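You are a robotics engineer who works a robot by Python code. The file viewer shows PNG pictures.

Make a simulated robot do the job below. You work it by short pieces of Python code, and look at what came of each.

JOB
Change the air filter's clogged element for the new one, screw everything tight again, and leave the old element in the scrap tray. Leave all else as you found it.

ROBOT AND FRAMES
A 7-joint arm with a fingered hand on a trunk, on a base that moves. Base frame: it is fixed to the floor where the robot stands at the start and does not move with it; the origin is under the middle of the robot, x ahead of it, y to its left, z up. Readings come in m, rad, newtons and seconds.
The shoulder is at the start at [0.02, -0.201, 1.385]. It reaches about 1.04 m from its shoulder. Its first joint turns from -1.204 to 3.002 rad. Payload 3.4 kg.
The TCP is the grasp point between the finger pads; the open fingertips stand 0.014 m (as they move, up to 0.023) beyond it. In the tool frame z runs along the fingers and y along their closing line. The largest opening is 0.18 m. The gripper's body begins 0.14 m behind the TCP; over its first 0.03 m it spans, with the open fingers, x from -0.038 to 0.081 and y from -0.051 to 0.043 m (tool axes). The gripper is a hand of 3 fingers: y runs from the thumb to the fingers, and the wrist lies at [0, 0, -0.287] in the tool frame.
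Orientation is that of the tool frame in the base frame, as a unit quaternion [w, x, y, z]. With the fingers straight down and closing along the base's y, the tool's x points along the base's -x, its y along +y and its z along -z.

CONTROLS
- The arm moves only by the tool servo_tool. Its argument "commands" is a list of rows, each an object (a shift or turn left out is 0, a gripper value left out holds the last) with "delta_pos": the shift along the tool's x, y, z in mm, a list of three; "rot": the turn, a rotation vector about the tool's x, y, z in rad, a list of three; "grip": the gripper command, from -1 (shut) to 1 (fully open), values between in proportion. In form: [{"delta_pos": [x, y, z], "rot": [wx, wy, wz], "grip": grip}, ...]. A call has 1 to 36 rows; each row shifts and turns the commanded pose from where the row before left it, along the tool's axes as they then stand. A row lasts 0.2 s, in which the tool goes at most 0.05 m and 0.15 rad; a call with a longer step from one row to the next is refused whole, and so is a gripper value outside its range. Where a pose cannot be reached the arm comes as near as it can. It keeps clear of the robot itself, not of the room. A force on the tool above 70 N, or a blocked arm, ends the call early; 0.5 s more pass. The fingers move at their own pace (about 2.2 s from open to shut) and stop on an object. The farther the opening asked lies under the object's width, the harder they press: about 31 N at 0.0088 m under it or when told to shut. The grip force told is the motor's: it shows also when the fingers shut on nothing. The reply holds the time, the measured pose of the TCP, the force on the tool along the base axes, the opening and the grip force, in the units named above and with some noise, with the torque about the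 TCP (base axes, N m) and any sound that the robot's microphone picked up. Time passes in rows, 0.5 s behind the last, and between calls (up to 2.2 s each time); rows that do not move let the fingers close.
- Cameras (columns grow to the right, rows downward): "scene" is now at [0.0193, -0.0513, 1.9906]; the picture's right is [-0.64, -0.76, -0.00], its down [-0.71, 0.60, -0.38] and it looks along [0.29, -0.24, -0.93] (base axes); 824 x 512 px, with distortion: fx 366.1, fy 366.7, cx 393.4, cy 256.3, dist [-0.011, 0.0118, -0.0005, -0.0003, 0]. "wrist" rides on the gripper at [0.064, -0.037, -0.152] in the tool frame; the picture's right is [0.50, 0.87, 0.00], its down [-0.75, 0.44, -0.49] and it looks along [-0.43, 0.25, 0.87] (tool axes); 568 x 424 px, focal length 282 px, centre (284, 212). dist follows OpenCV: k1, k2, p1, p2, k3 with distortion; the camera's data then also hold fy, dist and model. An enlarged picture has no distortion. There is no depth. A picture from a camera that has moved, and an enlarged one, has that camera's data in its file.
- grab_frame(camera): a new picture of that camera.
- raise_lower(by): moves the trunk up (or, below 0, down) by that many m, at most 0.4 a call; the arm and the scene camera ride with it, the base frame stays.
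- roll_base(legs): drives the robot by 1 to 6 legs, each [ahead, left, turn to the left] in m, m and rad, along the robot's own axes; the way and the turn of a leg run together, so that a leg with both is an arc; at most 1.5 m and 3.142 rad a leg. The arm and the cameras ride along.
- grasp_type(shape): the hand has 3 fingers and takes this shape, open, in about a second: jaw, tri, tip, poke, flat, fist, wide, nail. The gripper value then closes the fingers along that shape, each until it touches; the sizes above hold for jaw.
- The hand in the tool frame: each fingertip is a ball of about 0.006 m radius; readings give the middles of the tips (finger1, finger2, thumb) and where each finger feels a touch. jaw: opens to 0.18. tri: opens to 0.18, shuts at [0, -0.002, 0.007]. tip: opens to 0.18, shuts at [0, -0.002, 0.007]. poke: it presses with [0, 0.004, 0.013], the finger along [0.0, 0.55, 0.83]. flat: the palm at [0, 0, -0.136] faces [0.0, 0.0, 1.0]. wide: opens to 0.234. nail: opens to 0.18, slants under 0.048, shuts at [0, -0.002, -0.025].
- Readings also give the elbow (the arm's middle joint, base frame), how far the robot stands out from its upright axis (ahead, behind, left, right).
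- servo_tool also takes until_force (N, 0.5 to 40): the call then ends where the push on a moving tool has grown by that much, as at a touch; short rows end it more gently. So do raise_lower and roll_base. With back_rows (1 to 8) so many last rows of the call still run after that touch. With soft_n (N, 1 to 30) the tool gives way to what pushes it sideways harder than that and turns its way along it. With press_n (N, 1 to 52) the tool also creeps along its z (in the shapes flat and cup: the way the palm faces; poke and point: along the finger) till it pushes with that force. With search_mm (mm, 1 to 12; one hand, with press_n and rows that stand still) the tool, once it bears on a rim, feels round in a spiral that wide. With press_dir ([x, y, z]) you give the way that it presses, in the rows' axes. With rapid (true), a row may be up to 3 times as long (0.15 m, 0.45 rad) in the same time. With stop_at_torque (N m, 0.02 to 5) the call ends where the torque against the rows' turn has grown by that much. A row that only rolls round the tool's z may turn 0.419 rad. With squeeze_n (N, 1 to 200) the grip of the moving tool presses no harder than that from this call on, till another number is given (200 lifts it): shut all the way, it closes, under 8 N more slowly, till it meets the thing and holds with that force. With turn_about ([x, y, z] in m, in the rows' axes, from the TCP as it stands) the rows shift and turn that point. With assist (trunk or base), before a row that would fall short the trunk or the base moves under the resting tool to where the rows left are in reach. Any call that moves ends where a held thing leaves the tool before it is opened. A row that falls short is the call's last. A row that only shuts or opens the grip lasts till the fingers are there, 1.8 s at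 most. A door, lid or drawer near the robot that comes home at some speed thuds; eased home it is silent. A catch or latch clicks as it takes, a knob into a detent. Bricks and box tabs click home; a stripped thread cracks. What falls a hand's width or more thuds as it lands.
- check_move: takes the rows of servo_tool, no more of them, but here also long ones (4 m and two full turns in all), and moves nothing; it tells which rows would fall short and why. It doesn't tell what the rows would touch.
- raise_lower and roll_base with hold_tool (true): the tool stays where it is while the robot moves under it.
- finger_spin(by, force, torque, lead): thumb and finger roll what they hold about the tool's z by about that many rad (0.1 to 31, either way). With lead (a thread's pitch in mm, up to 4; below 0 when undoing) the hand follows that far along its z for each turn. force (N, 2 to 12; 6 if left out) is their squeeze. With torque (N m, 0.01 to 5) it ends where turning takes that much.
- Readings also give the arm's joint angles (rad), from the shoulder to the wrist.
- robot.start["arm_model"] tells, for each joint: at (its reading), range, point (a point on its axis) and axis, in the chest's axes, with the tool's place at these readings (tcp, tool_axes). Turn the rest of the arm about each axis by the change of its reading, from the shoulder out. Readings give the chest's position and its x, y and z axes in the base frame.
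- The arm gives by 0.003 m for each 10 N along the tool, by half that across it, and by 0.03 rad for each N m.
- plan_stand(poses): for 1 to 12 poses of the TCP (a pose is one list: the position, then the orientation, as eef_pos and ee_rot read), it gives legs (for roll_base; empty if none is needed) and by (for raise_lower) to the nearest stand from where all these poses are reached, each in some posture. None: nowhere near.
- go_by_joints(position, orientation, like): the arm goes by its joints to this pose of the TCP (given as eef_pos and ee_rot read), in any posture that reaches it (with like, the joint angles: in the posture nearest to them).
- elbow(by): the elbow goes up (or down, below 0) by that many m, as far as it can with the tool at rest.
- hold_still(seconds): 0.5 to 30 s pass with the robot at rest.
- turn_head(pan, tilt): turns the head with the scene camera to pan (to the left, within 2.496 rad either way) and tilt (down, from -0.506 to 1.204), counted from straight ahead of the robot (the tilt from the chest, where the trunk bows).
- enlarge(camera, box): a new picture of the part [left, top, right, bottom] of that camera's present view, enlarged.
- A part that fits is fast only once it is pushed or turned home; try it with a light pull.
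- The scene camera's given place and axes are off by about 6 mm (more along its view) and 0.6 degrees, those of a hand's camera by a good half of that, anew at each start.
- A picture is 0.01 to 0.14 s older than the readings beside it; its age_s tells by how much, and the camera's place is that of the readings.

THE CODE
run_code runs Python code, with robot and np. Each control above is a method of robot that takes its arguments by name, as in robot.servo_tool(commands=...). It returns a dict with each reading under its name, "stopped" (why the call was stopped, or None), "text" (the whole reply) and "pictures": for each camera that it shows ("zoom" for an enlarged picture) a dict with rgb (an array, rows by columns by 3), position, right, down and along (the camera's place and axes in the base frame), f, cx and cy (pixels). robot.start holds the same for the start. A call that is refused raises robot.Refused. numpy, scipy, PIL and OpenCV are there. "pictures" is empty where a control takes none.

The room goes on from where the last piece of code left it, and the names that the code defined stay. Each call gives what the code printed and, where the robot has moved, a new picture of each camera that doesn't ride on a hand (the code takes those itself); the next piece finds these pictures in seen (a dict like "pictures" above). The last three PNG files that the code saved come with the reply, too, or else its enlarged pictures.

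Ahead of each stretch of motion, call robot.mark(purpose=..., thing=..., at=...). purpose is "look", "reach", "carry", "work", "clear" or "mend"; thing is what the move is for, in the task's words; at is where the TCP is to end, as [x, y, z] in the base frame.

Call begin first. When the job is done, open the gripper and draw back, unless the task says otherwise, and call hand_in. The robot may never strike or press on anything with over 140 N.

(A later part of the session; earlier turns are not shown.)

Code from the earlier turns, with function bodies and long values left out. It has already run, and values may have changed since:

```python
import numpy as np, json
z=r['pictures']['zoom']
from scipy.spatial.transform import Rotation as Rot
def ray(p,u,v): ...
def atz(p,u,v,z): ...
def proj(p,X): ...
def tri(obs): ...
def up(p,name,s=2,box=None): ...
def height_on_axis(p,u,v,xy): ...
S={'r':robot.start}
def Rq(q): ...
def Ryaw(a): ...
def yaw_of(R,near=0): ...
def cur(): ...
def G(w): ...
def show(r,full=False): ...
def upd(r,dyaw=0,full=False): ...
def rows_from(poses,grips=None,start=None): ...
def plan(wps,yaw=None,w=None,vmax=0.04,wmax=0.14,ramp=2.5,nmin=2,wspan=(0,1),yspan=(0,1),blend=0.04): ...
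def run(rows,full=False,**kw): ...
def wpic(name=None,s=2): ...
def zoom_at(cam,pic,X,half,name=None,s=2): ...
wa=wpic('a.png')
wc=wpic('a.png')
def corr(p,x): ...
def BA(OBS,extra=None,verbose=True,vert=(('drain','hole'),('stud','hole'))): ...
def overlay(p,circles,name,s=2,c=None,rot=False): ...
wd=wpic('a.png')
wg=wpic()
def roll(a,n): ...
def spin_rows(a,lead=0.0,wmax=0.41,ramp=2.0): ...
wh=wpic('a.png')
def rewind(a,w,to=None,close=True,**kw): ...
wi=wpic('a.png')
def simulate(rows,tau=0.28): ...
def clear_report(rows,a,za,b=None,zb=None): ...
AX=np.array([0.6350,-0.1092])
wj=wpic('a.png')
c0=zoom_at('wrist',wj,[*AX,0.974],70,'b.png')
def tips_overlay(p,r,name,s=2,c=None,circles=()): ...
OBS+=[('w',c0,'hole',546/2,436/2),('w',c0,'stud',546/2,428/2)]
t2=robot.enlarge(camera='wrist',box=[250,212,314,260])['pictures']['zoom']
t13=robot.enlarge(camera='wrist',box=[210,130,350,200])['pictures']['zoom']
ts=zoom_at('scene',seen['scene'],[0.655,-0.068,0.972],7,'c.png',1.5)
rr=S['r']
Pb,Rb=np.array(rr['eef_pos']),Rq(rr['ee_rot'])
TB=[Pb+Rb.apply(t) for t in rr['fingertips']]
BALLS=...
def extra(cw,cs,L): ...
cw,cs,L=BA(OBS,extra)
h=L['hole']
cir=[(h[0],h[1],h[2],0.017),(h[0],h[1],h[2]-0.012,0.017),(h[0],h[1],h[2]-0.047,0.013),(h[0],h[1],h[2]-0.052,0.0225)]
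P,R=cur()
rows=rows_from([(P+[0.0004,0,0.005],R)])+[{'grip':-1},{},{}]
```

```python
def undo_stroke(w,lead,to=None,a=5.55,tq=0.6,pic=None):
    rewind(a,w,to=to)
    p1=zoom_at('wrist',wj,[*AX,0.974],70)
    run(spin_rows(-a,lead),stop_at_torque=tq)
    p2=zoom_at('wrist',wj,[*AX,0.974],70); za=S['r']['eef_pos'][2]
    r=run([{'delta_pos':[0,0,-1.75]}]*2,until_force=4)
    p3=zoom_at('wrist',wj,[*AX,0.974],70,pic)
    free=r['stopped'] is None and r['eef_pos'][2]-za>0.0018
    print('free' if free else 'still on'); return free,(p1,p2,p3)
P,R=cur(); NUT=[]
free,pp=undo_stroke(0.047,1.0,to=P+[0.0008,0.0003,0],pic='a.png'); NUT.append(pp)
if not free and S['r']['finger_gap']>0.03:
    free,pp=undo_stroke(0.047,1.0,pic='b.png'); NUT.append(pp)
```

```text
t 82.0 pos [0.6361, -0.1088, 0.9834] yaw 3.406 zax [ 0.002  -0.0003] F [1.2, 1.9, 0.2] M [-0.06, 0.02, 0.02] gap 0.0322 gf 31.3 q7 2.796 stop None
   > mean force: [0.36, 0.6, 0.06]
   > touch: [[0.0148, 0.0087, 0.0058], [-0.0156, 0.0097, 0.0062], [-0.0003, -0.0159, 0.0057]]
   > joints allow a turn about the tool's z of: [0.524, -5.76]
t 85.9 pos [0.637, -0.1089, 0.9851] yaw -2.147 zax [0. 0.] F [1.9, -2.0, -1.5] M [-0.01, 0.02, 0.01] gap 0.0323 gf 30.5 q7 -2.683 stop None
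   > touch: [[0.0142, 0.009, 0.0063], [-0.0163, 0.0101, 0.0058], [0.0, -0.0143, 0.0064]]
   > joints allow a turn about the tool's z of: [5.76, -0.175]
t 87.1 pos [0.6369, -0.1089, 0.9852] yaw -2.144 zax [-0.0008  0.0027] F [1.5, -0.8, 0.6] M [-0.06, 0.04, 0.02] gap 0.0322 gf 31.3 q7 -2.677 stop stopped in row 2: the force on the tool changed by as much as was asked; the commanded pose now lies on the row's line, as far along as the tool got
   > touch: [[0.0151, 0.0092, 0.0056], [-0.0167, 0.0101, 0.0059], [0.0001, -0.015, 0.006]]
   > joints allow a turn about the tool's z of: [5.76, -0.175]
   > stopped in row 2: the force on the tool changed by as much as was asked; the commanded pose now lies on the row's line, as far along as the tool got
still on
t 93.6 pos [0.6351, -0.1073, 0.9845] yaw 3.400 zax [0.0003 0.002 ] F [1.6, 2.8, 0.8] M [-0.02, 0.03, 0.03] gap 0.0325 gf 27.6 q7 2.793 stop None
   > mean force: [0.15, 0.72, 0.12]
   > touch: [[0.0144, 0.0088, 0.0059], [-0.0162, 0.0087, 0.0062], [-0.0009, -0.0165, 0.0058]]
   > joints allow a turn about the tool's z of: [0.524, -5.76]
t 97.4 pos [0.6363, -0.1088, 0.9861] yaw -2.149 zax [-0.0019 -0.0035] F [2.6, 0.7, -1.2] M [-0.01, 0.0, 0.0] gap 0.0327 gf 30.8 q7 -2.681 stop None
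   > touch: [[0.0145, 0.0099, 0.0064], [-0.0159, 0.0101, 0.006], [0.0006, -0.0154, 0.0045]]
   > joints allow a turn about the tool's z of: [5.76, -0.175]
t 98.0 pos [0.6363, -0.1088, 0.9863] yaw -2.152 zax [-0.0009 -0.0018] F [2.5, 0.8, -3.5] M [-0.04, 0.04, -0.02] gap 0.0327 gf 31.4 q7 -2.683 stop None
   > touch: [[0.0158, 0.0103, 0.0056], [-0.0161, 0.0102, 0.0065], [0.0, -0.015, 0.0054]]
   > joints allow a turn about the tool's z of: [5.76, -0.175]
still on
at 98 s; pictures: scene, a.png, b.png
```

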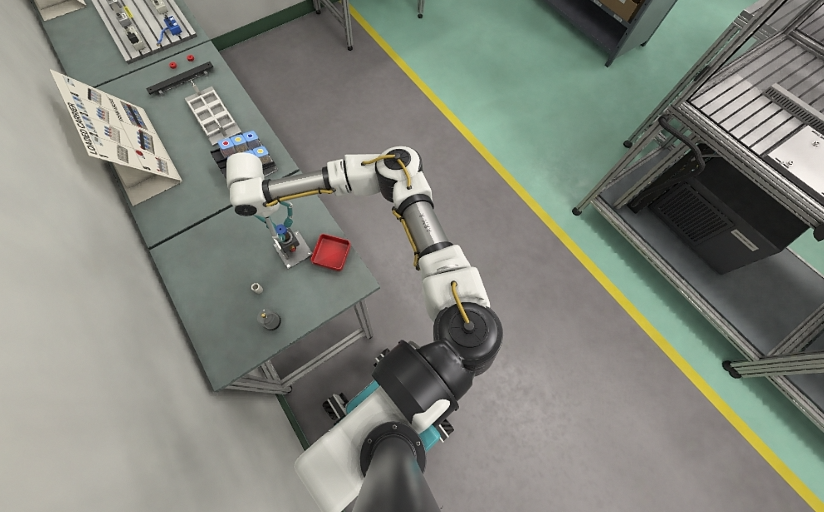

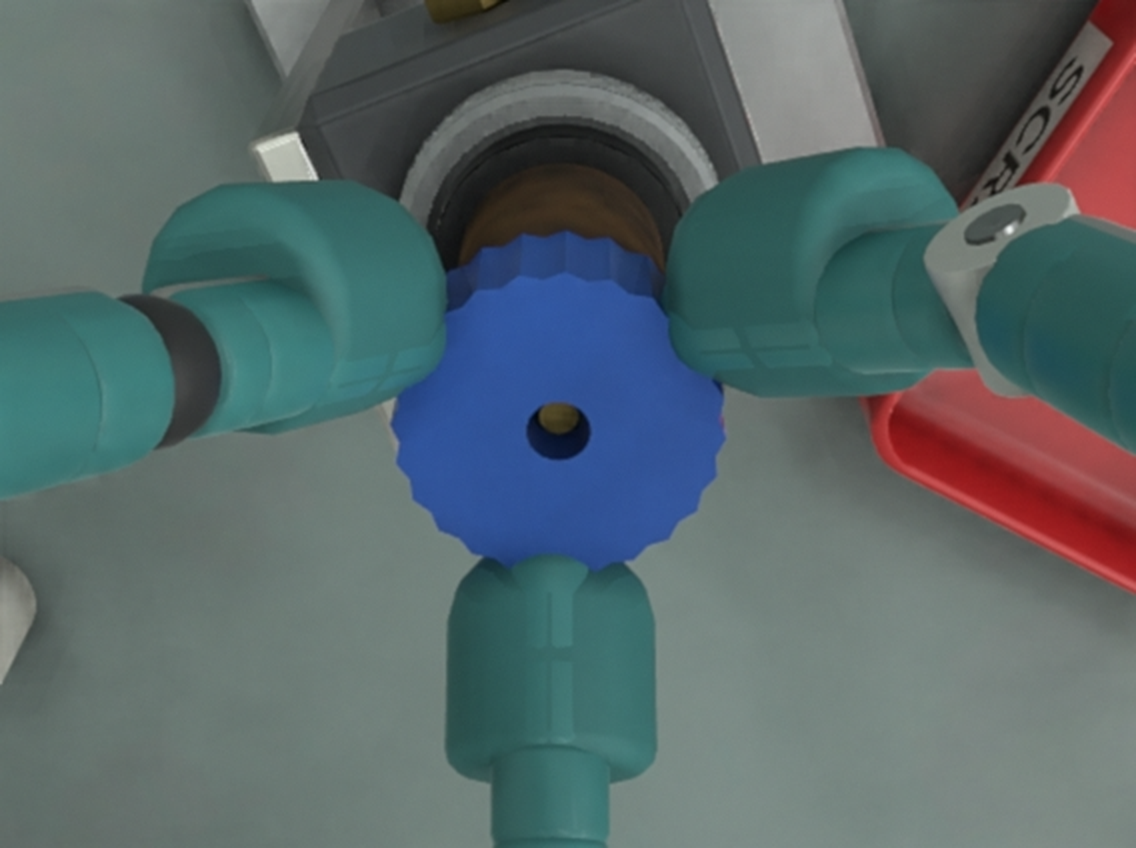

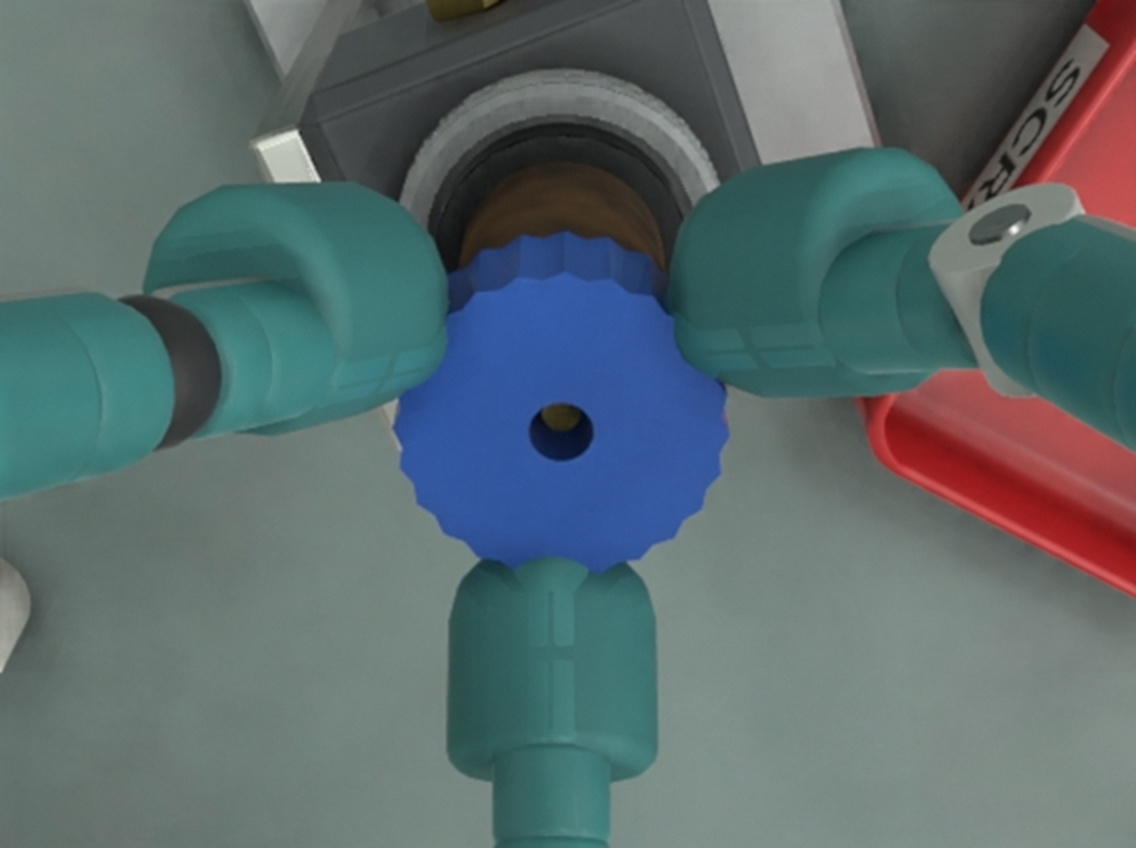

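```python
def next_to():
    P,R=cur(); return P+[0,0,(-0.0040 if S['r']['stopped'] is None else -0.0003)]
free,pp=undo_stroke(0.047,1.0,to=next_to(),pic='a.png'); NUT.append(pp)
if not free and S['r']['finger_gap']>0.03:
    free,pp=undo_stroke(0.047,1.0,to=next_to(),pic='b.png'); NUT.append(pp)
```

```text
t 105.5 pos [0.6357, -0.1073, 0.9839] yaw 3.404 zax [0.0005 0.004 ] F [1.4, 2.3, -0.3] M [0.01, -0.03, 0.01] gap 0.0322 gf 30.7 q7 2.789 stop None
   > mean force: [0.43, 0.95, 0.08]
   > touch: [[0.0149, 0.0093, 0.0064], [-0.0159, 0.0097, 0.0063], [0.0002, -0.0165, 0.0053]]
   > joints allow a turn about the tool's z of: [0.524, -5.76]
t 109.3 pos [0.6369, -0.1099, 0.9866] yaw -2.149 zax [0.0029 0.0053] F [3.2, -0.2, -4.4] M [-0.01, 0.02, 0.02] gap 0.0329 gf 31.4 q7 -2.683 stop None
   > touch: [[0.0149, 0.0088, 0.0061], [-0.0159, 0.0095, 0.0056], [-0.0001, -0.0153, 0.0054]]
   > joints allow a turn about the tool's z of: [5.76, -0.175]
t 110.5 pos [0.637, -0.1099, 0.9866] yaw -2.144 zax [-0.0008  0.0027] F [1.3, -1.1, -0.7] M [-0.06, 0.04, 0.01] gap 0.0323 gf 31.6 q7 -2.679 stop stopped in row 2: the force on the tool changed by as much as was asked; the commanded pose now lies on the row's line, as far along as the tool got
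   > touch: [[0.0149, 0.0093, 0.0061], [-0.016, 0.0103, 0.0064], [0.0, -0.0147, 0.0048]]
   > joints allow a turn about the tool's z of: [5.934, -0.175]
   > stopped in row 2: the force on the tool changed by as much as was asked; the commanded pose now lies on the row's line, as far along as the tool got
still on
t 117.0 pos [0.6353, -0.1076, 0.9849] yaw 3.404 zax [0.0025 0.0037] F [-0.1, 2.3, 0.3] M [-0.06, 0.01, -0.03] gap 0.0317 gf 30.9 q7 2.782 stop None
   > mean force: [-0.1, 0.67, -0.06]
   > touch: [[0.0158, 0.0096, 0.007], [-0.0162, 0.0094, 0.0054], [0.0002, -0.0159, 0.0064]]
   > joints allow a turn about the tool's z of: [0.524, -5.76]
t 120.7 pos [0.6344, -0.1101, 0.9892] yaw -2.147 zax [-0.0018  0.001 ] F [0.3, -0.8, -0.3] M [0.01, 0.04, -0.01] gap 0.0319 gf 30.9 q7 -2.684 stop None
   > touch: [[0.0158, 0.0088, 0.0064], [-0.0141, 0.0085, 0.0064], [-0.0002, -0.0158, 0.0064]]
   > joints allow a turn about the tool's z of: [5.76, -0.175]
t 121.5 pos [0.635, -0.1093, 0.992] yaw -2.147 zax [-0.0027 -0.0008] F [-1.2, 0.8, -0.5] M [0.0, 0.0, -0.02] gap 0.0319 gf 31.3 q7 -2.683 stop None
   > touch: [[0.0159, 0.009, 0.0068], [-0.015, 0.0092, 0.0062], [0.0, -0.0159, 0.0058]]
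   > joints allow a turn about the tool's z of: [5.76, -0.175]
free
at 122 s; pictures: scene, a.png, b.png
```

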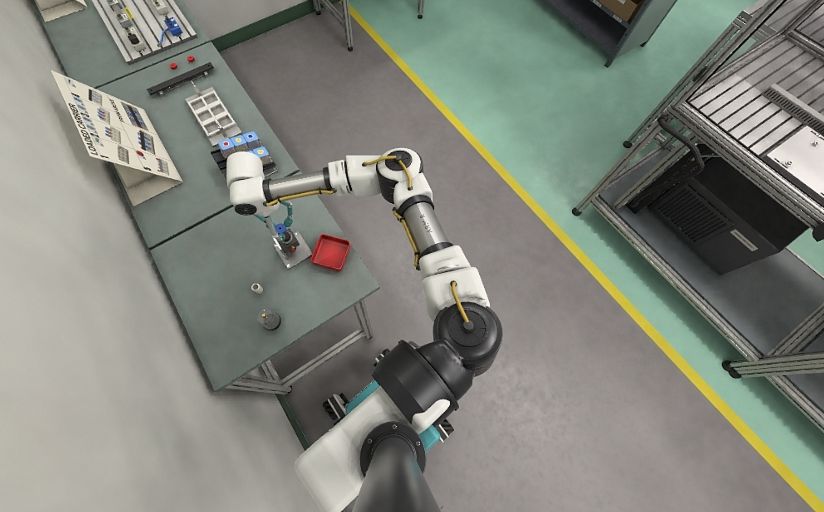

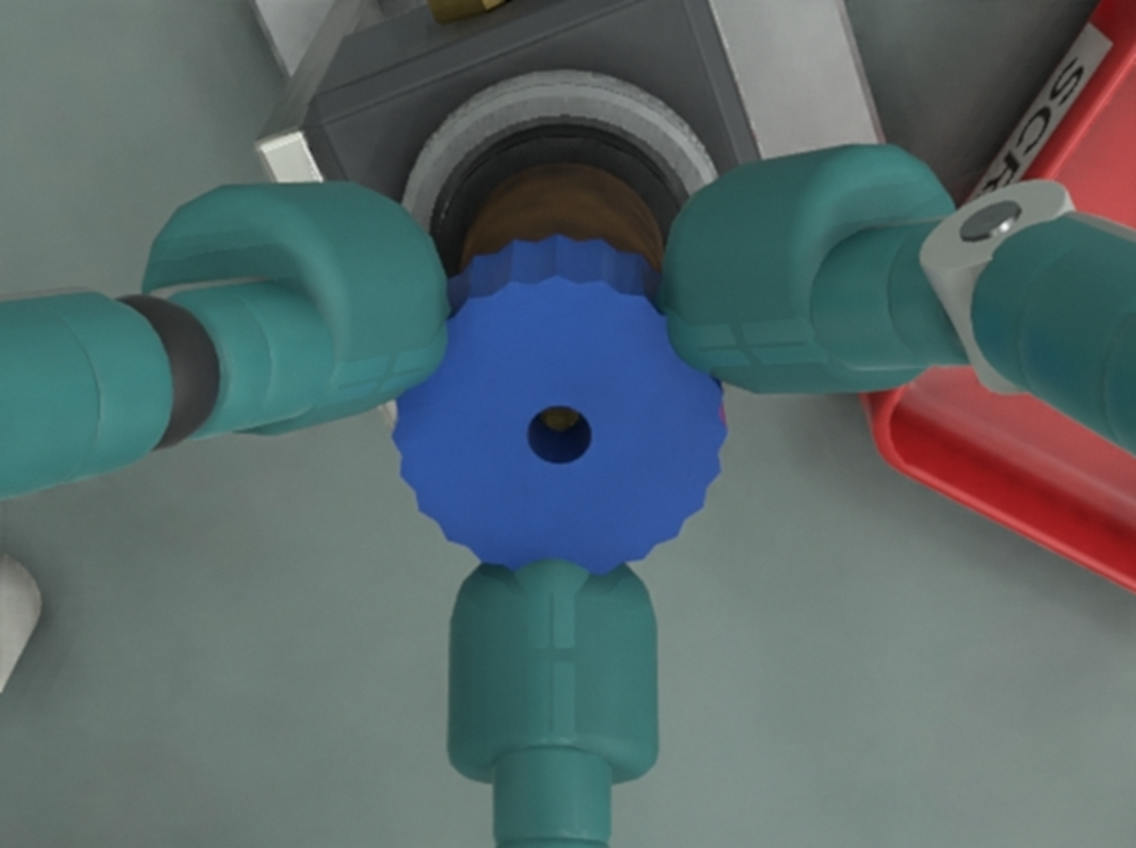

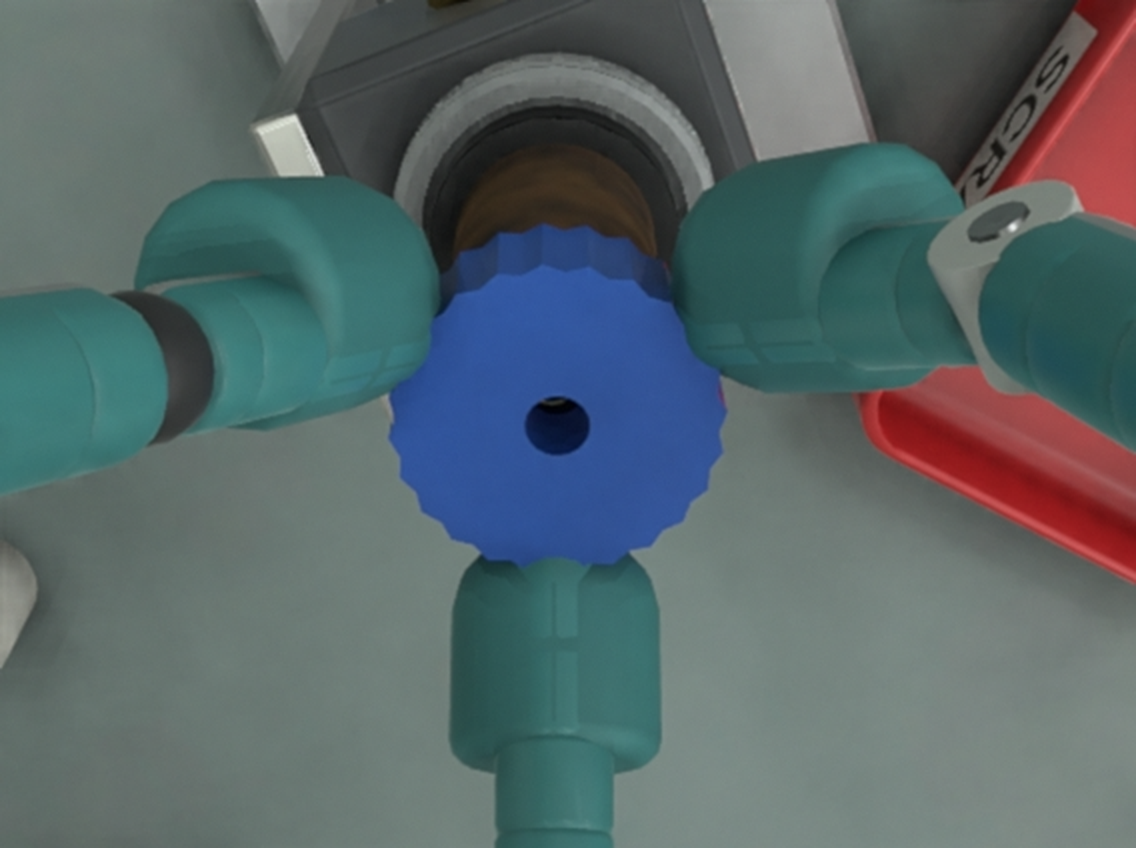

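```python
BAF=np.array([0.505,-0.033])
robot.mark(purpose='carry',thing="baffle nut",at=[*map(float,BAF),0.836])
P,R=cur(); nut_off=P.copy()
rows=plan([[P[0],P[1],1.04],[*BAF,1.01],[*BAF,0.848]],vmax=0.025,blend=0.045,ramp=4)
X=clear_report(rows,P,[0.996,1.0,1.005]); print(len(rows))
d=np.linalg.norm(X[:,:2]-AX,axis=1); print([(round(a,3),round(b,3)) for a,b in zip(d[::20],X[::20,2])])
```

```text
leaving: at z 0.996 off by 0.1 mm
leaving: at z 1.000 off by 0.5 mm
leaving: at z 1.005 off by 1.5 mm
18
[(np.float64(0.0), np.float64(0.992)), (np.float64(0.0), np.float64(0.993)), (np.float64(0.0), np.float64(0.997)), (np.float64(0.001), np.float64(1.005)), (np.float64(0.007), np.float64(1.015)), (np.float64(0.02), np.float64(1.024)), (np.float64(0.039), np.float64(1.026)), (np.float64(0.06), np.float64(1.025)), (np.float64(0.082), np.float64(1.022)), (np.float64(0.103), np.float64(1.017)), (np.float64(0.123), np.float64(1.006)), (np.float64(0.136), np.float64(0.99)), (np.float64(0.144), np.float64(0.971)), (np.float64(0.147), np.float64(0.949)), (np.float64(0.149), np.float64(0.926)), (np.float64(0.15), np.float64(0.904)), (np.float64(0.15), np.float64(0.884)), (np.float64(0.151), np.float64(0.869)), (np.float64(0.151), np.float64(0.859)), (np.float64(0.151), np.float64(0.853)), (np.float64(0.151), np.float64(0.851))]
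at 122 s; pictures: none, as the robot has not moved
```

```python
rows=plan([[P[0],P[1],1.055],[*BAF,1.01],[*BAF,0.852]],vmax=0.025,blend=0.038,ramp=4)
X=clear_report(rows,P,[0.996,1.0,1.005,1.01]); print(len(rows),robot.check_move(commands=rows)['text'])
run(rows)
wk=wpic('a.png'); c5=zoom_at('wrist',wj,[*AX,0.974],70,'b.png')
sz=zoom_at('scene',seen['scene'],[*AX,0.94],18,'c.png',1.8)
```

```text
leaving: at z 0.996 off by 0.0 mm
leaving: at z 1.000 off by 0.0 mm
leaving: at z 1.005 off by 0.0 mm
leaving: at z 1.010 off by 0.5 mm
18 every row is in reach
fingertips at the last pose, as now bent (base frame): [[0.507, -0.053, 0.845], [0.488, -0.024, 0.846], [0.522, -0.022, 0.846]]
t 125.7 pos [0.5067, -0.0326, 0.8517] yaw -2.147 zax [0.0011 0.0062] F [0.4, 1.0, -0.3] M [-0.01, 0.02, -0.02] gap 0.0319 gf 31.7 q7 -2.325 stop None
   > touch: [[0.0163, 0.0085, 0.0064], [-0.0146, 0.0088, 0.0057], [0.0003, -0.0166, 0.0055]]
   > joints allow a turn about the tool's z of: [6.283, -0.698]
at 126 s; pictures: scene, a.png, b.png, c.png
```

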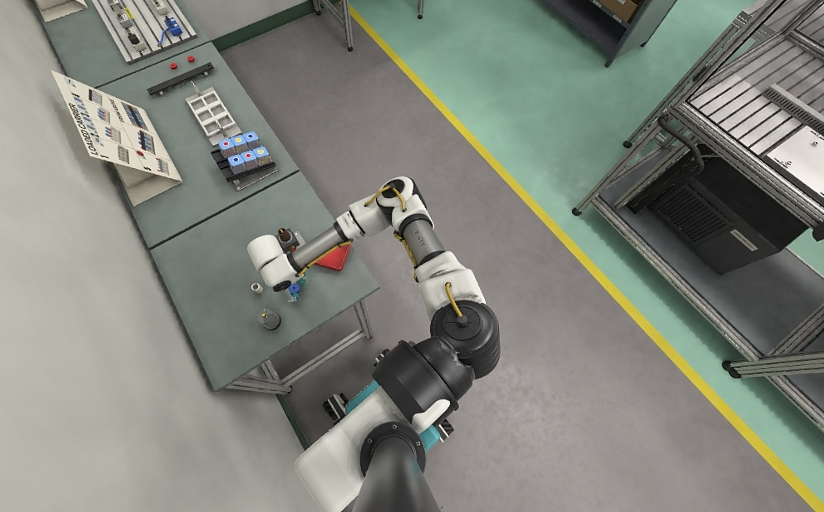

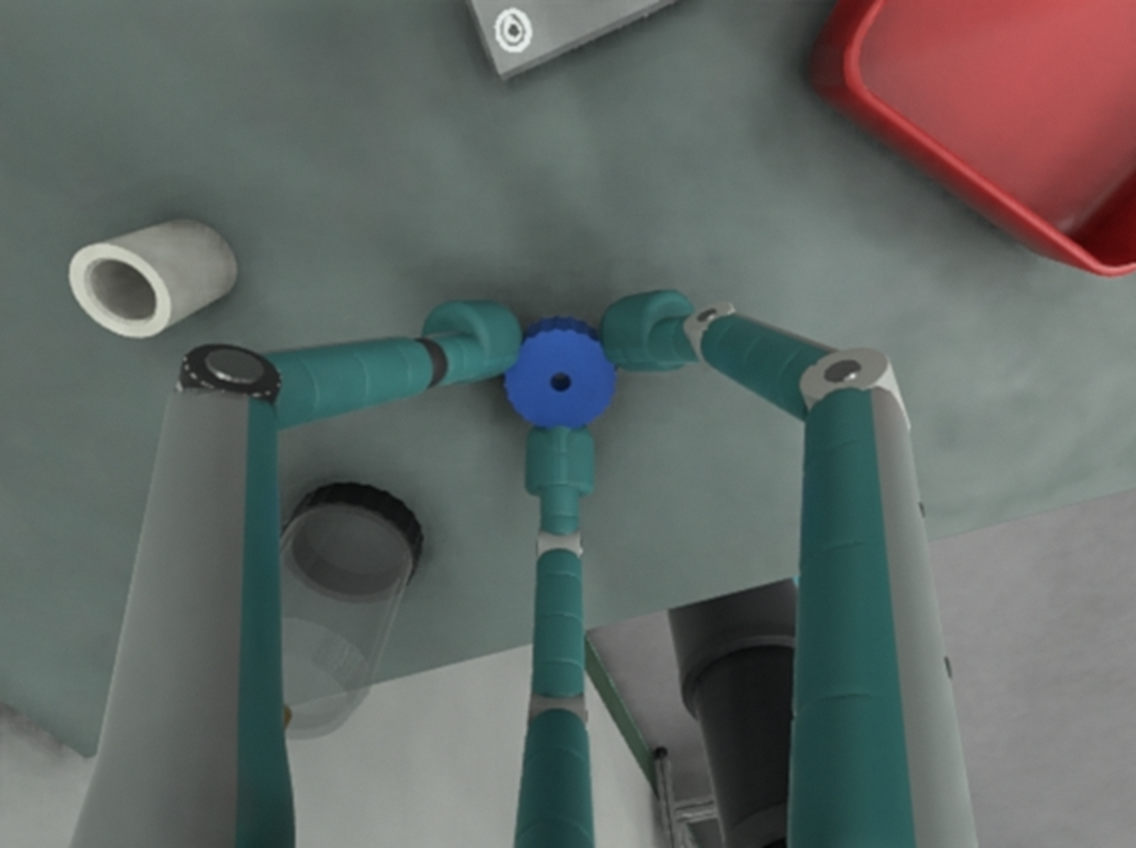

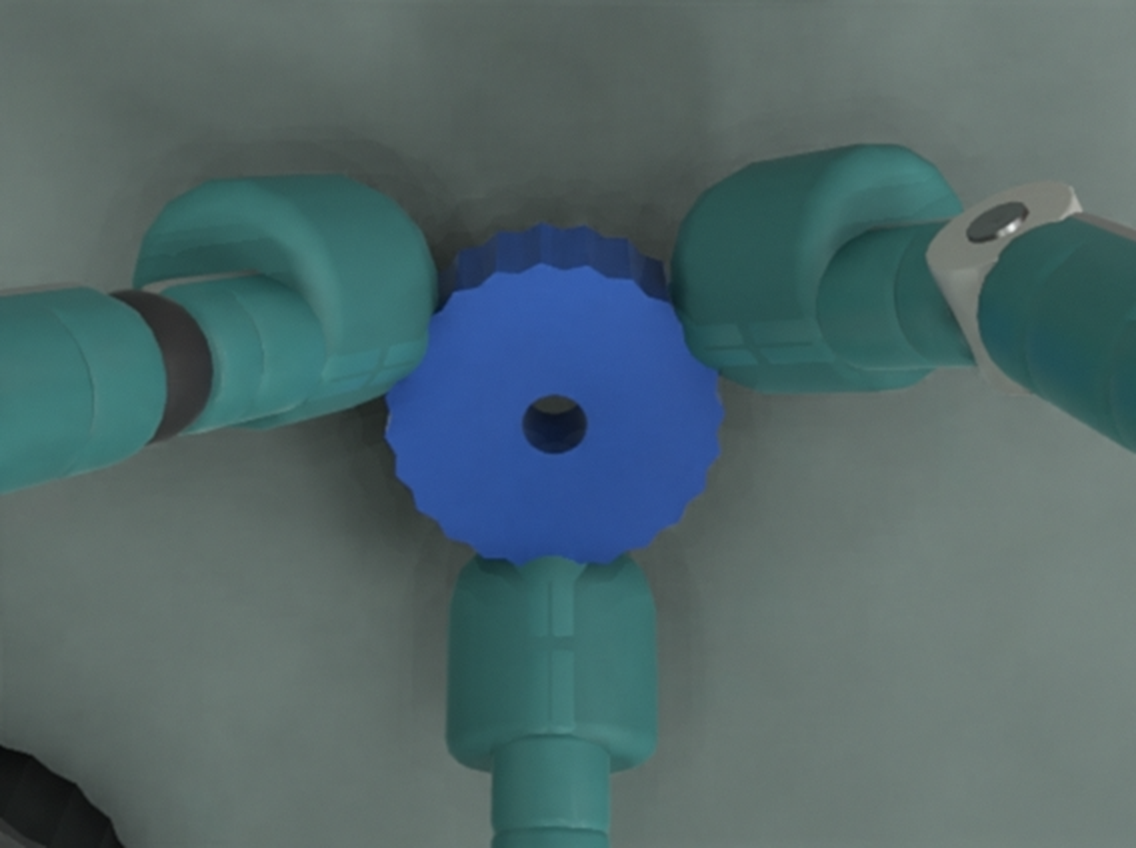

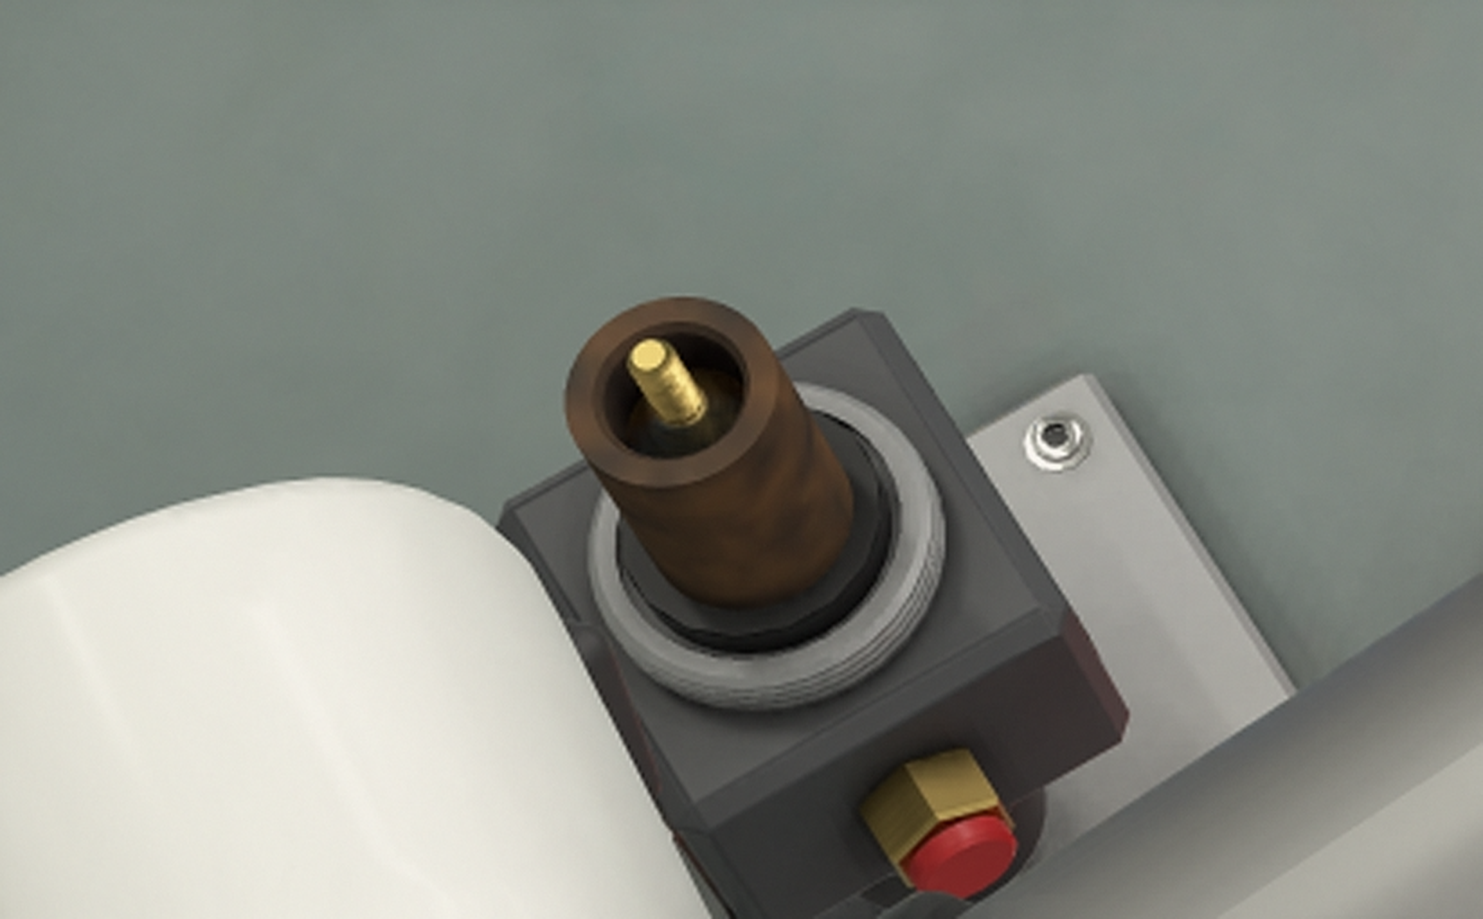

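```python
wn2=zoom_at('wrist',wk,L['new']-[0,0,0.012],40,'b.png')
r=run([{'delta_pos':[0,0,3.0]}]*8,until_force=2.5)
c6=zoom_at('wrist',wj,[*AX,0.974],70)
if r['stopped']:
    robot.mark(purpose='clear',thing="baffle nut",at=[*map(float,BAF),0.9])
    run([{'grip':G(0.047)}]); nut_pose=cur()
    c7=zoom_at('wrist',wj,[*AX,0.974],70,'a.png')
```

```text
t 127.8 pos [0.5062, -0.0304, 0.8342] yaw -2.147 zax [0.0011 0.0062] F [-0.3, 0.1, 0.8] M [-0.03, 0.05, 0.0] gap 0.032 gf 31.3 q7 -2.335 stop stopped in row 8: the force on the tool changed by as much as was asked; the commanded pose now lies on the row's line, as far along as the tool got
   > touch: [[0.015, 0.0082, 0.0068], [-0.0156, 0.0077, 0.006], [0.0, -0.0172, 0.0061]]
   > joints allow a turn about the tool's z of: [6.283, -0.698]
   > stopped in row 8: the force on the tool changed by as much as was asked; the commanded pose now lies on the row's line, as far along as the tool got
t 129.5 pos [0.506, -0.0307, 0.835] yaw -2.147 zax [0.0011 0.0062] F [0.9, 1.1, 1.4] M [-0.01, -0.04, -0.03] gap 0.0489 gf 0.1 q7 -2.334 stop None
   > mean force: [0.17, -0.02, 1.75]
   > touch: [[0.0276, 0.0157, 0.0143], [-0.027, 0.0181, 0.0148], -]
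   > joints allow a turn about the tool's z of: [6.283, -0.698]
at 129 s; pictures: scene, b.png, a.png
```

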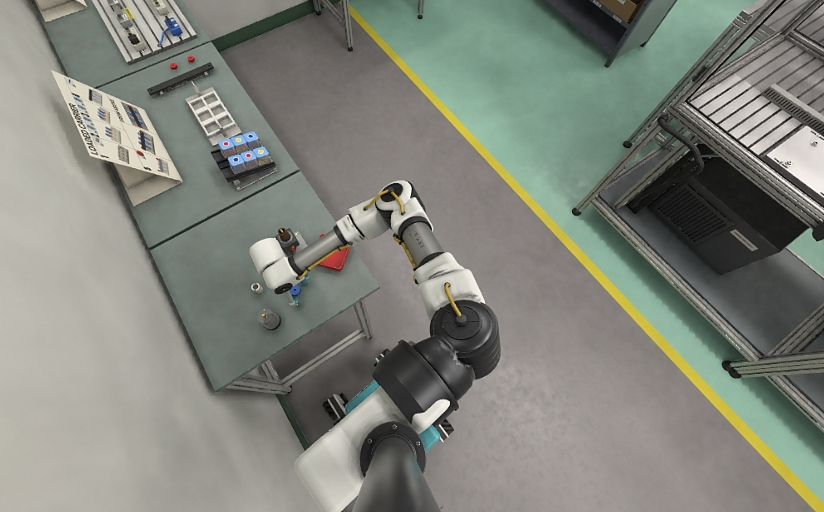

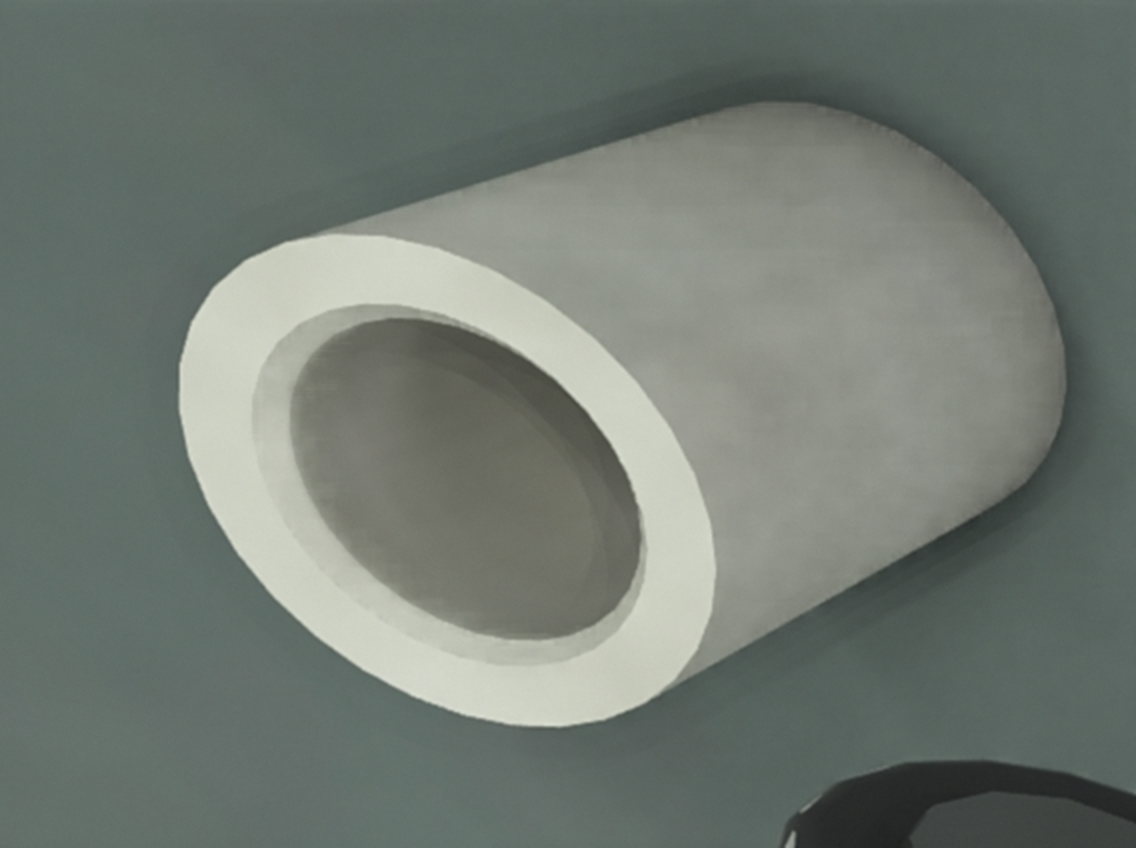

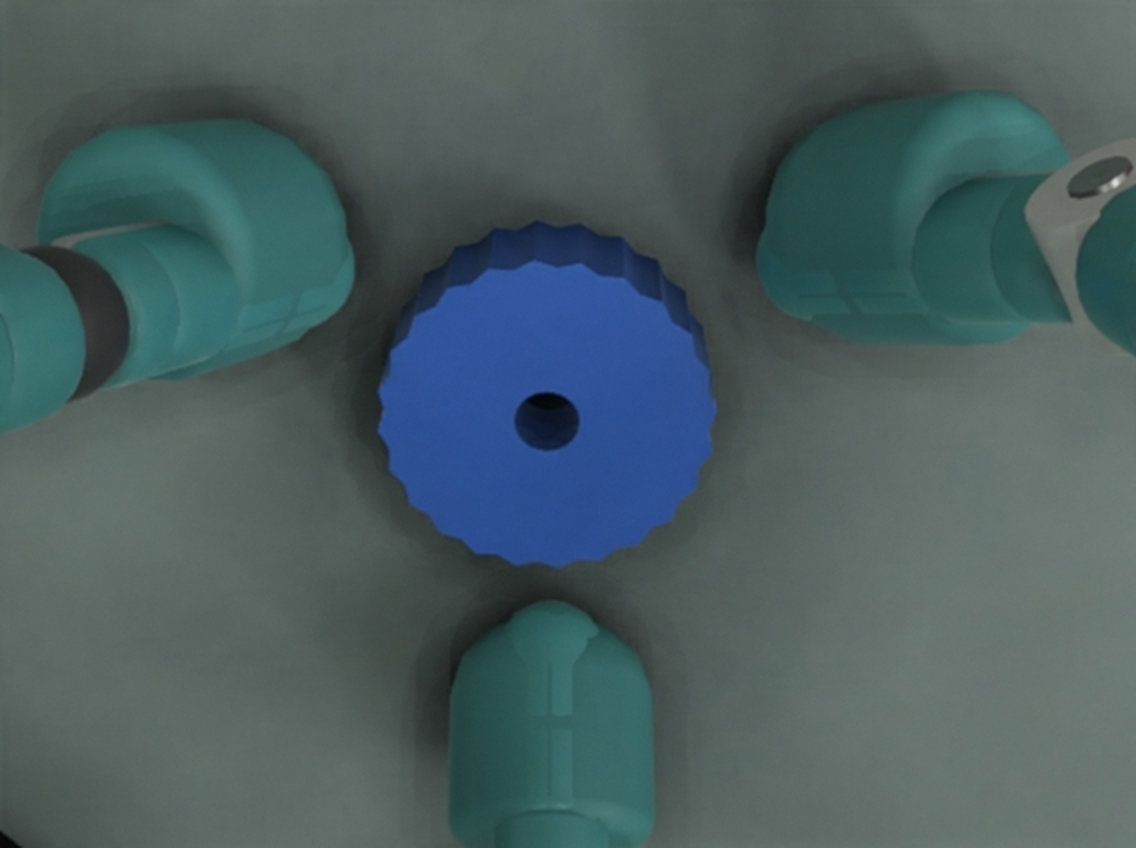

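```python
OBS+=[('w',wn2,'new',449/2,482/2)]
cw,cs,L=BA(OBS,extra)
NUTP=atz(corr(c7,cw),547/2,421/2,0.8205+0.0125); print('nut',NUTP)
AX=np.array([0.6348,-0.1093])
robot.mark(purpose='reach',thing="clogged element",at=[*map(float,AX),0.9585])
P,R=cur()
rows=plan([[P[0],P[1],1.02],[*AX,1.06],[*AX,0.9585]],vmax=0.028,blend=0.05,ramp=4)
X=clear_report(rows,P,[0.85,0.9],AX,[0.995,0.985,0.975]); print(len(rows))
d=np.linalg.norm(X[:,:2]-AX,axis=1); print([(float(round(a,3)),float(round(b,3))) for a,b in zip(d[::20],X[::20,2])])
print(robot.check_move(commands=rows)['text'])
```

```text
cost 38.106622901068526 cw [ 0.0022  0.002  -0.0076 -0.0071  0.0034  0.0018] +- [0.0004 0.0005 0.0008 0.0016 0.0012 0.0015] cs [ 0.0004  0.0035 -0.0058  0.0058  0.0042  0.0001]
drain [ 0.6344 -0.1094  1.0175] [0.0003 0.0003 0.0009]
hole [ 0.6344 -0.1093  0.9817] [0.0003 0.0003 0.0009]
new [0.5878 0.0613 0.8582] [0.0004 0.0004 0.0009]
s1 [ 0.6758 -0.1548  0.832 ] [0.0004 0.0004 0.0012]
s2 [ 0.6845 -0.0734  0.8323] [0.0004 0.0004 0.0013]
s3 [ 0.5933 -0.0637  0.8315] [0.0004 0.0004 0.0011]
stud [ 0.6343 -0.1093  0.9798] [0.0003 0.0003 0.0009]
tc [ 0.3387 -0.2573  0.817 ] [0.0009 0.0009 0.002 ]
nut [ 0.5066 -0.0314  0.833 ]
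leaving: at z 0.850 off by 0.0 mm
leaving: at z 0.900 off by 0.0 mm
arriving: at z 0.995 off by 4.6 mm
arriving: at z 0.985 off by 3.0 mm
arriving: at z 0.975 off by 1.7 mm
19
[(0.151, 0.835), (0.151, 0.836), (0.151, 0.84), (0.151, 0.85), (0.151, 0.865), (0.151, 0.885), (0.151, 0.909), (0.151, 0.935), (0.15, 0.961), (0.144, 0.986), (0.13, 1.006), (0.111, 1.021), (0.088, 1.032), (0.064, 1.04), (0.039, 1.042), (0.02, 1.032), (0.01, 1.015), (0.005, 0.996), (0.002, 0.981), (0.001, 0.97), (0.001, 0.964), (0.0, 0.961)]
every row is in reach
fingertips at the last pose, as now bent (base frame): [[0.635, -0.142, 0.951], [0.606, -0.096, 0.951], [0.659, -0.094, 0.95]]
at 129 s; pictures: scene
```

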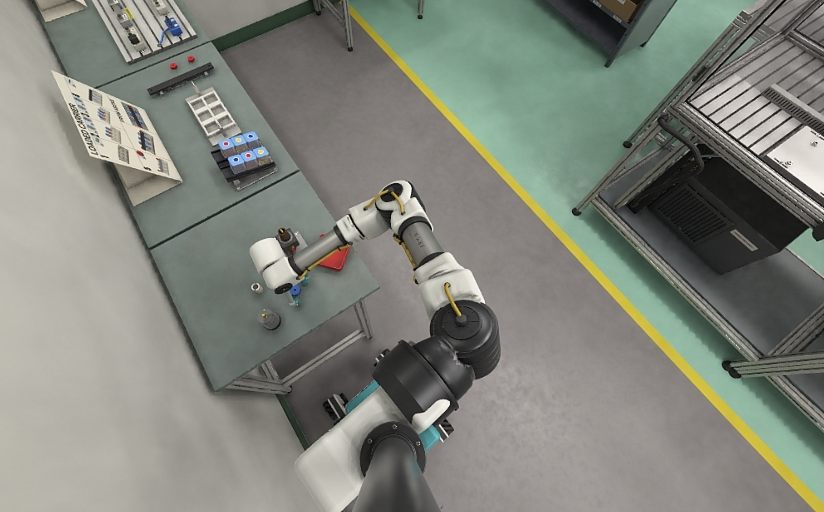

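```python
run(rows)
e0=zoom_at('wrist',wj,[*AX,0.974],70,'a.png')
```

```text
t 133.7 pos [0.634, -0.1111, 0.9589] yaw -2.147 zax [ 0.0043 -0.0046] F [0.6, -0.5, 0.4] M [0.01, -0.01, -0.03] gap 0.0465 gf 0.1 q7 -2.684 stop None
   > joints allow a turn about the tool's z of: [6.283, -0.175]
at 134 s; pictures: scene, a.png
```

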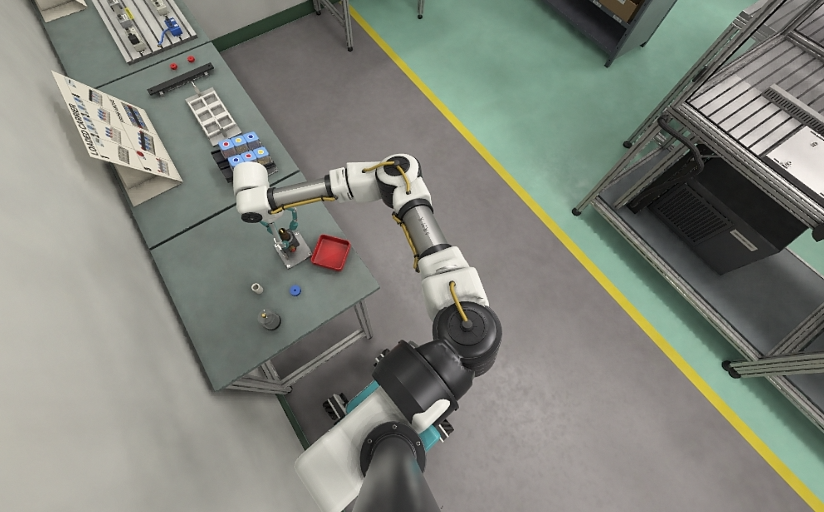

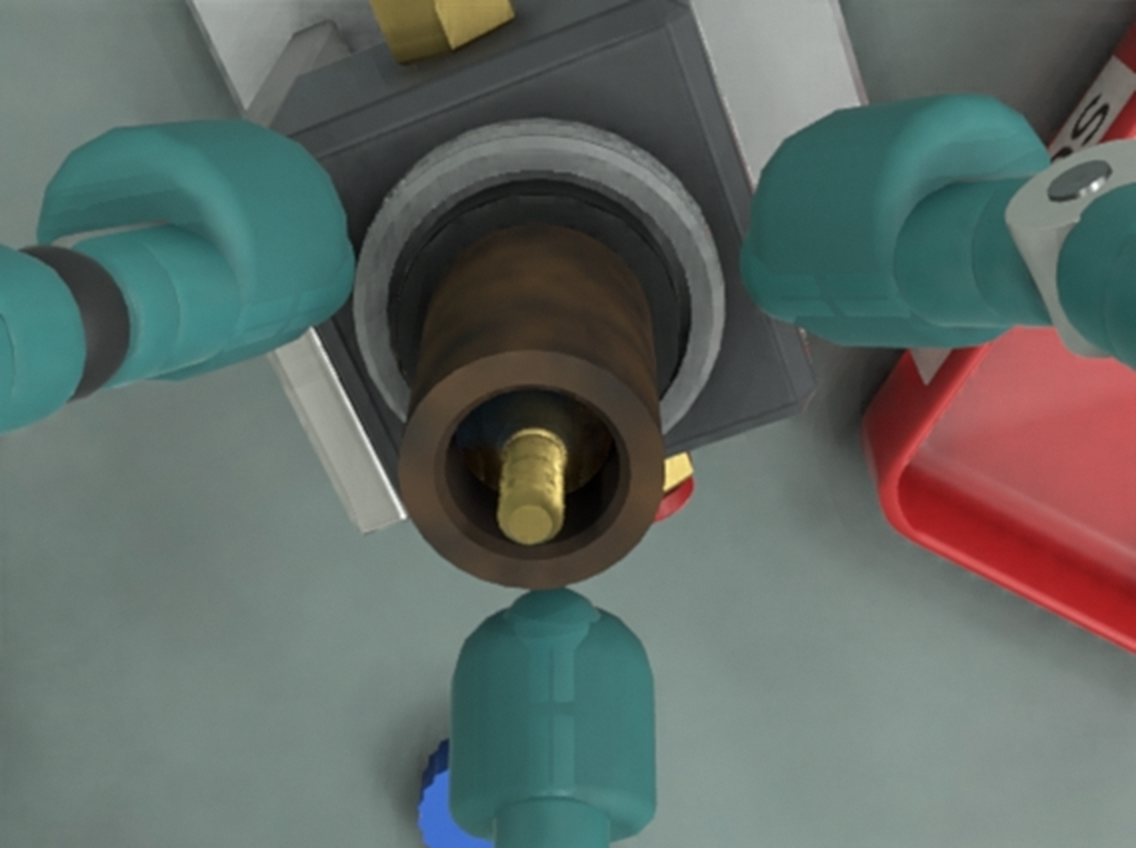

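```python
TR=[]
# outer rim corners of the tray: scene zoom z, wrist wa and wc
for nm,a,b in [('c1',(z,519,149),(wa,637/2,493/2)),('c2',(z,662,183),(wa,629/2,368/2)),('c3',(z,616,325),(wa,783/2,366/2)),('c4',(z,467,283),(wa,768/2,486/2))]:
    X,e=tri([(corr(a[0],cs),a[1],a[2]),(corr(b[0],cw),b[1],b[2])]); TR.append(X); print(nm,X,e)
TR=np.array(TR); TC=TR.mean(0); print(TC,[np.linalg.norm(TR[i]-TR[i-1]) for i in range(4)],np.degrees(np.arctan2(*(TR[0]-TR[3])[1::-1])))
robot.mark(purpose='reach',thing="clogged element",at=[*map(float,AX),0.9585])
P,R=cur()
rows=rows_from([(np.array([*AX,0.9585])+[0,-0.0002,0],Ryaw(S['yaw'])*Rot.from_rotvec(0.4*(Ryaw(S['yaw']).inv()*R).as_rotvec()))])+[{'grip':-1},{},{}]
run(rows,squeeze_n=14)
e1=zoom_at('wrist',wj,[*AX,0.974],70,'a.png'); old_pose=cur()
```

```text
c1 [ 0.6036 -0.2165  0.8538] [0.0003051228774881664, 0.0003051228774883261]
c2 [ 0.5222 -0.2768  0.8459] [0.0017182371138893479, 0.0017182371138896027]
c3 [ 0.4619 -0.1894  0.8526] [0.0024110372648231885, 0.00241103726482305]
c4 [ 0.5466 -0.1327  0.8545] [0.0009966098848313925, 0.0009966098848314246]
[ 0.5336 -0.2038  0.8517] [np.float64(0.10135727399509535), np.float64(0.10162506844592108), np.float64(0.10637919203386846), np.float64(0.10198177589105556)] -55.77024604792331
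t 135.5 pos [0.6346, -0.1079, 0.9585] yaw -2.147 zax [ 0.007  -0.0038] F [2.2, 0.8, 0.4] M [-0.04, 0.03, 0.01] gap 0.0203 gf 10.0 q7 -2.684 stop None
   > mean force: [0.95, 0.18, -0.26]
   > touch: [[0.012, 0.0064, 0.0066], [-0.0124, 0.0071, 0.0064], [-0.0007, -0.0105, 0.007]]
   > joints allow a turn about the tool's z of: [6.283, -0.175]
at 136 s; pictures: scene, a.png
```

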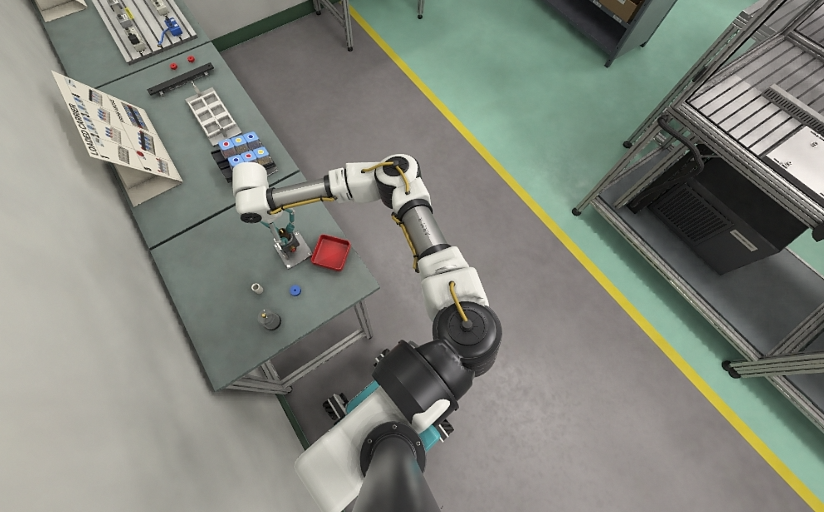

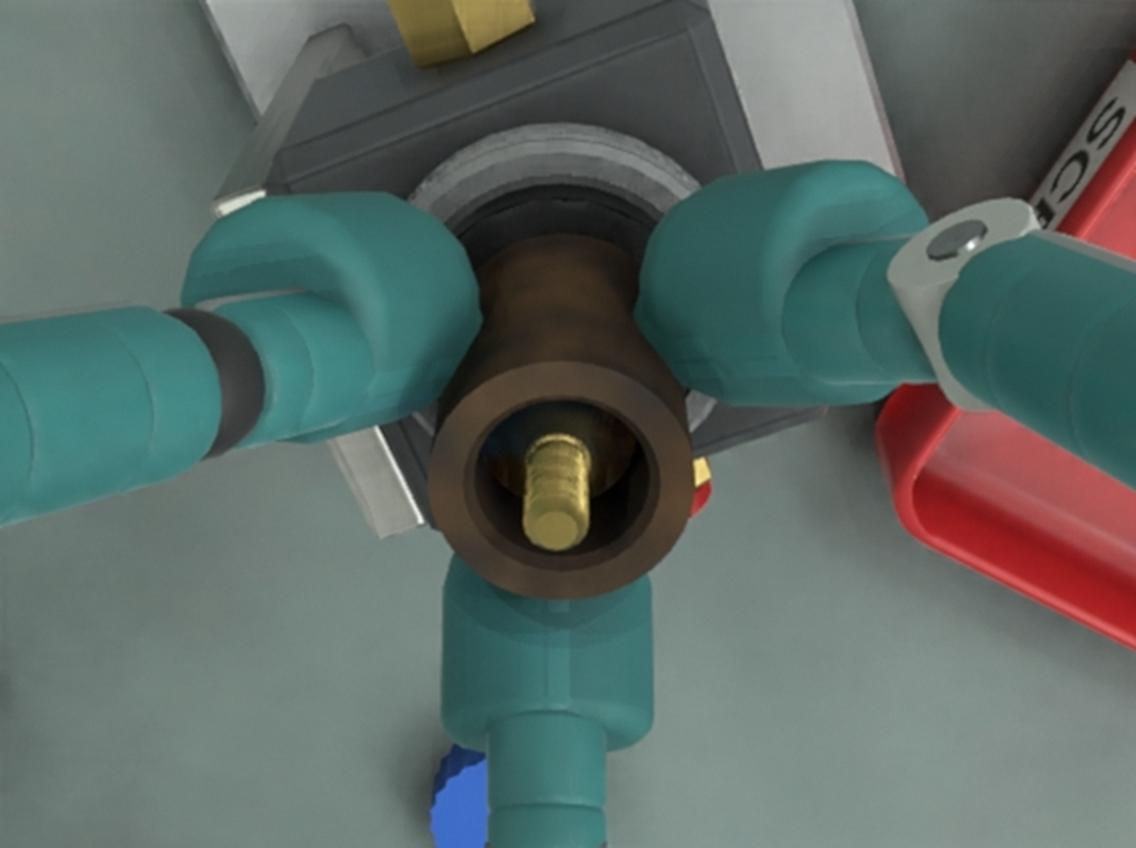

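```python
TP=np.array([0.537,-0.2085])
robot.mark(purpose='carry',thing="clogged element",at=[*map(float,TP),0.85])
P,R=cur()
rows=rows_from([(P+[0,0,0.005*i],R) for i in range(1,7)])
r=run(rows,until_force=8)
e2=zoom_at('wrist',wj,[*AX,0.974],70,'a.png')
```

```text
t 137.3 pos [0.635, -0.1086, 0.9891] yaw -2.147 zax [ 0.007  -0.0038] F [0.0, -0.4, -1.0] M [-0.01, -0.01, -0.02] gap 0.021 gf 9.5 q7 -2.677 stop None
   > touch: [[0.012, 0.0077, 0.0066], [-0.0106, 0.008, 0.0067], [-0.0006, -0.0099, 0.0078]]
   > joints allow a turn about the tool's z of: [5.934, -0.175]
at 137 s; pictures: scene, a.png
```

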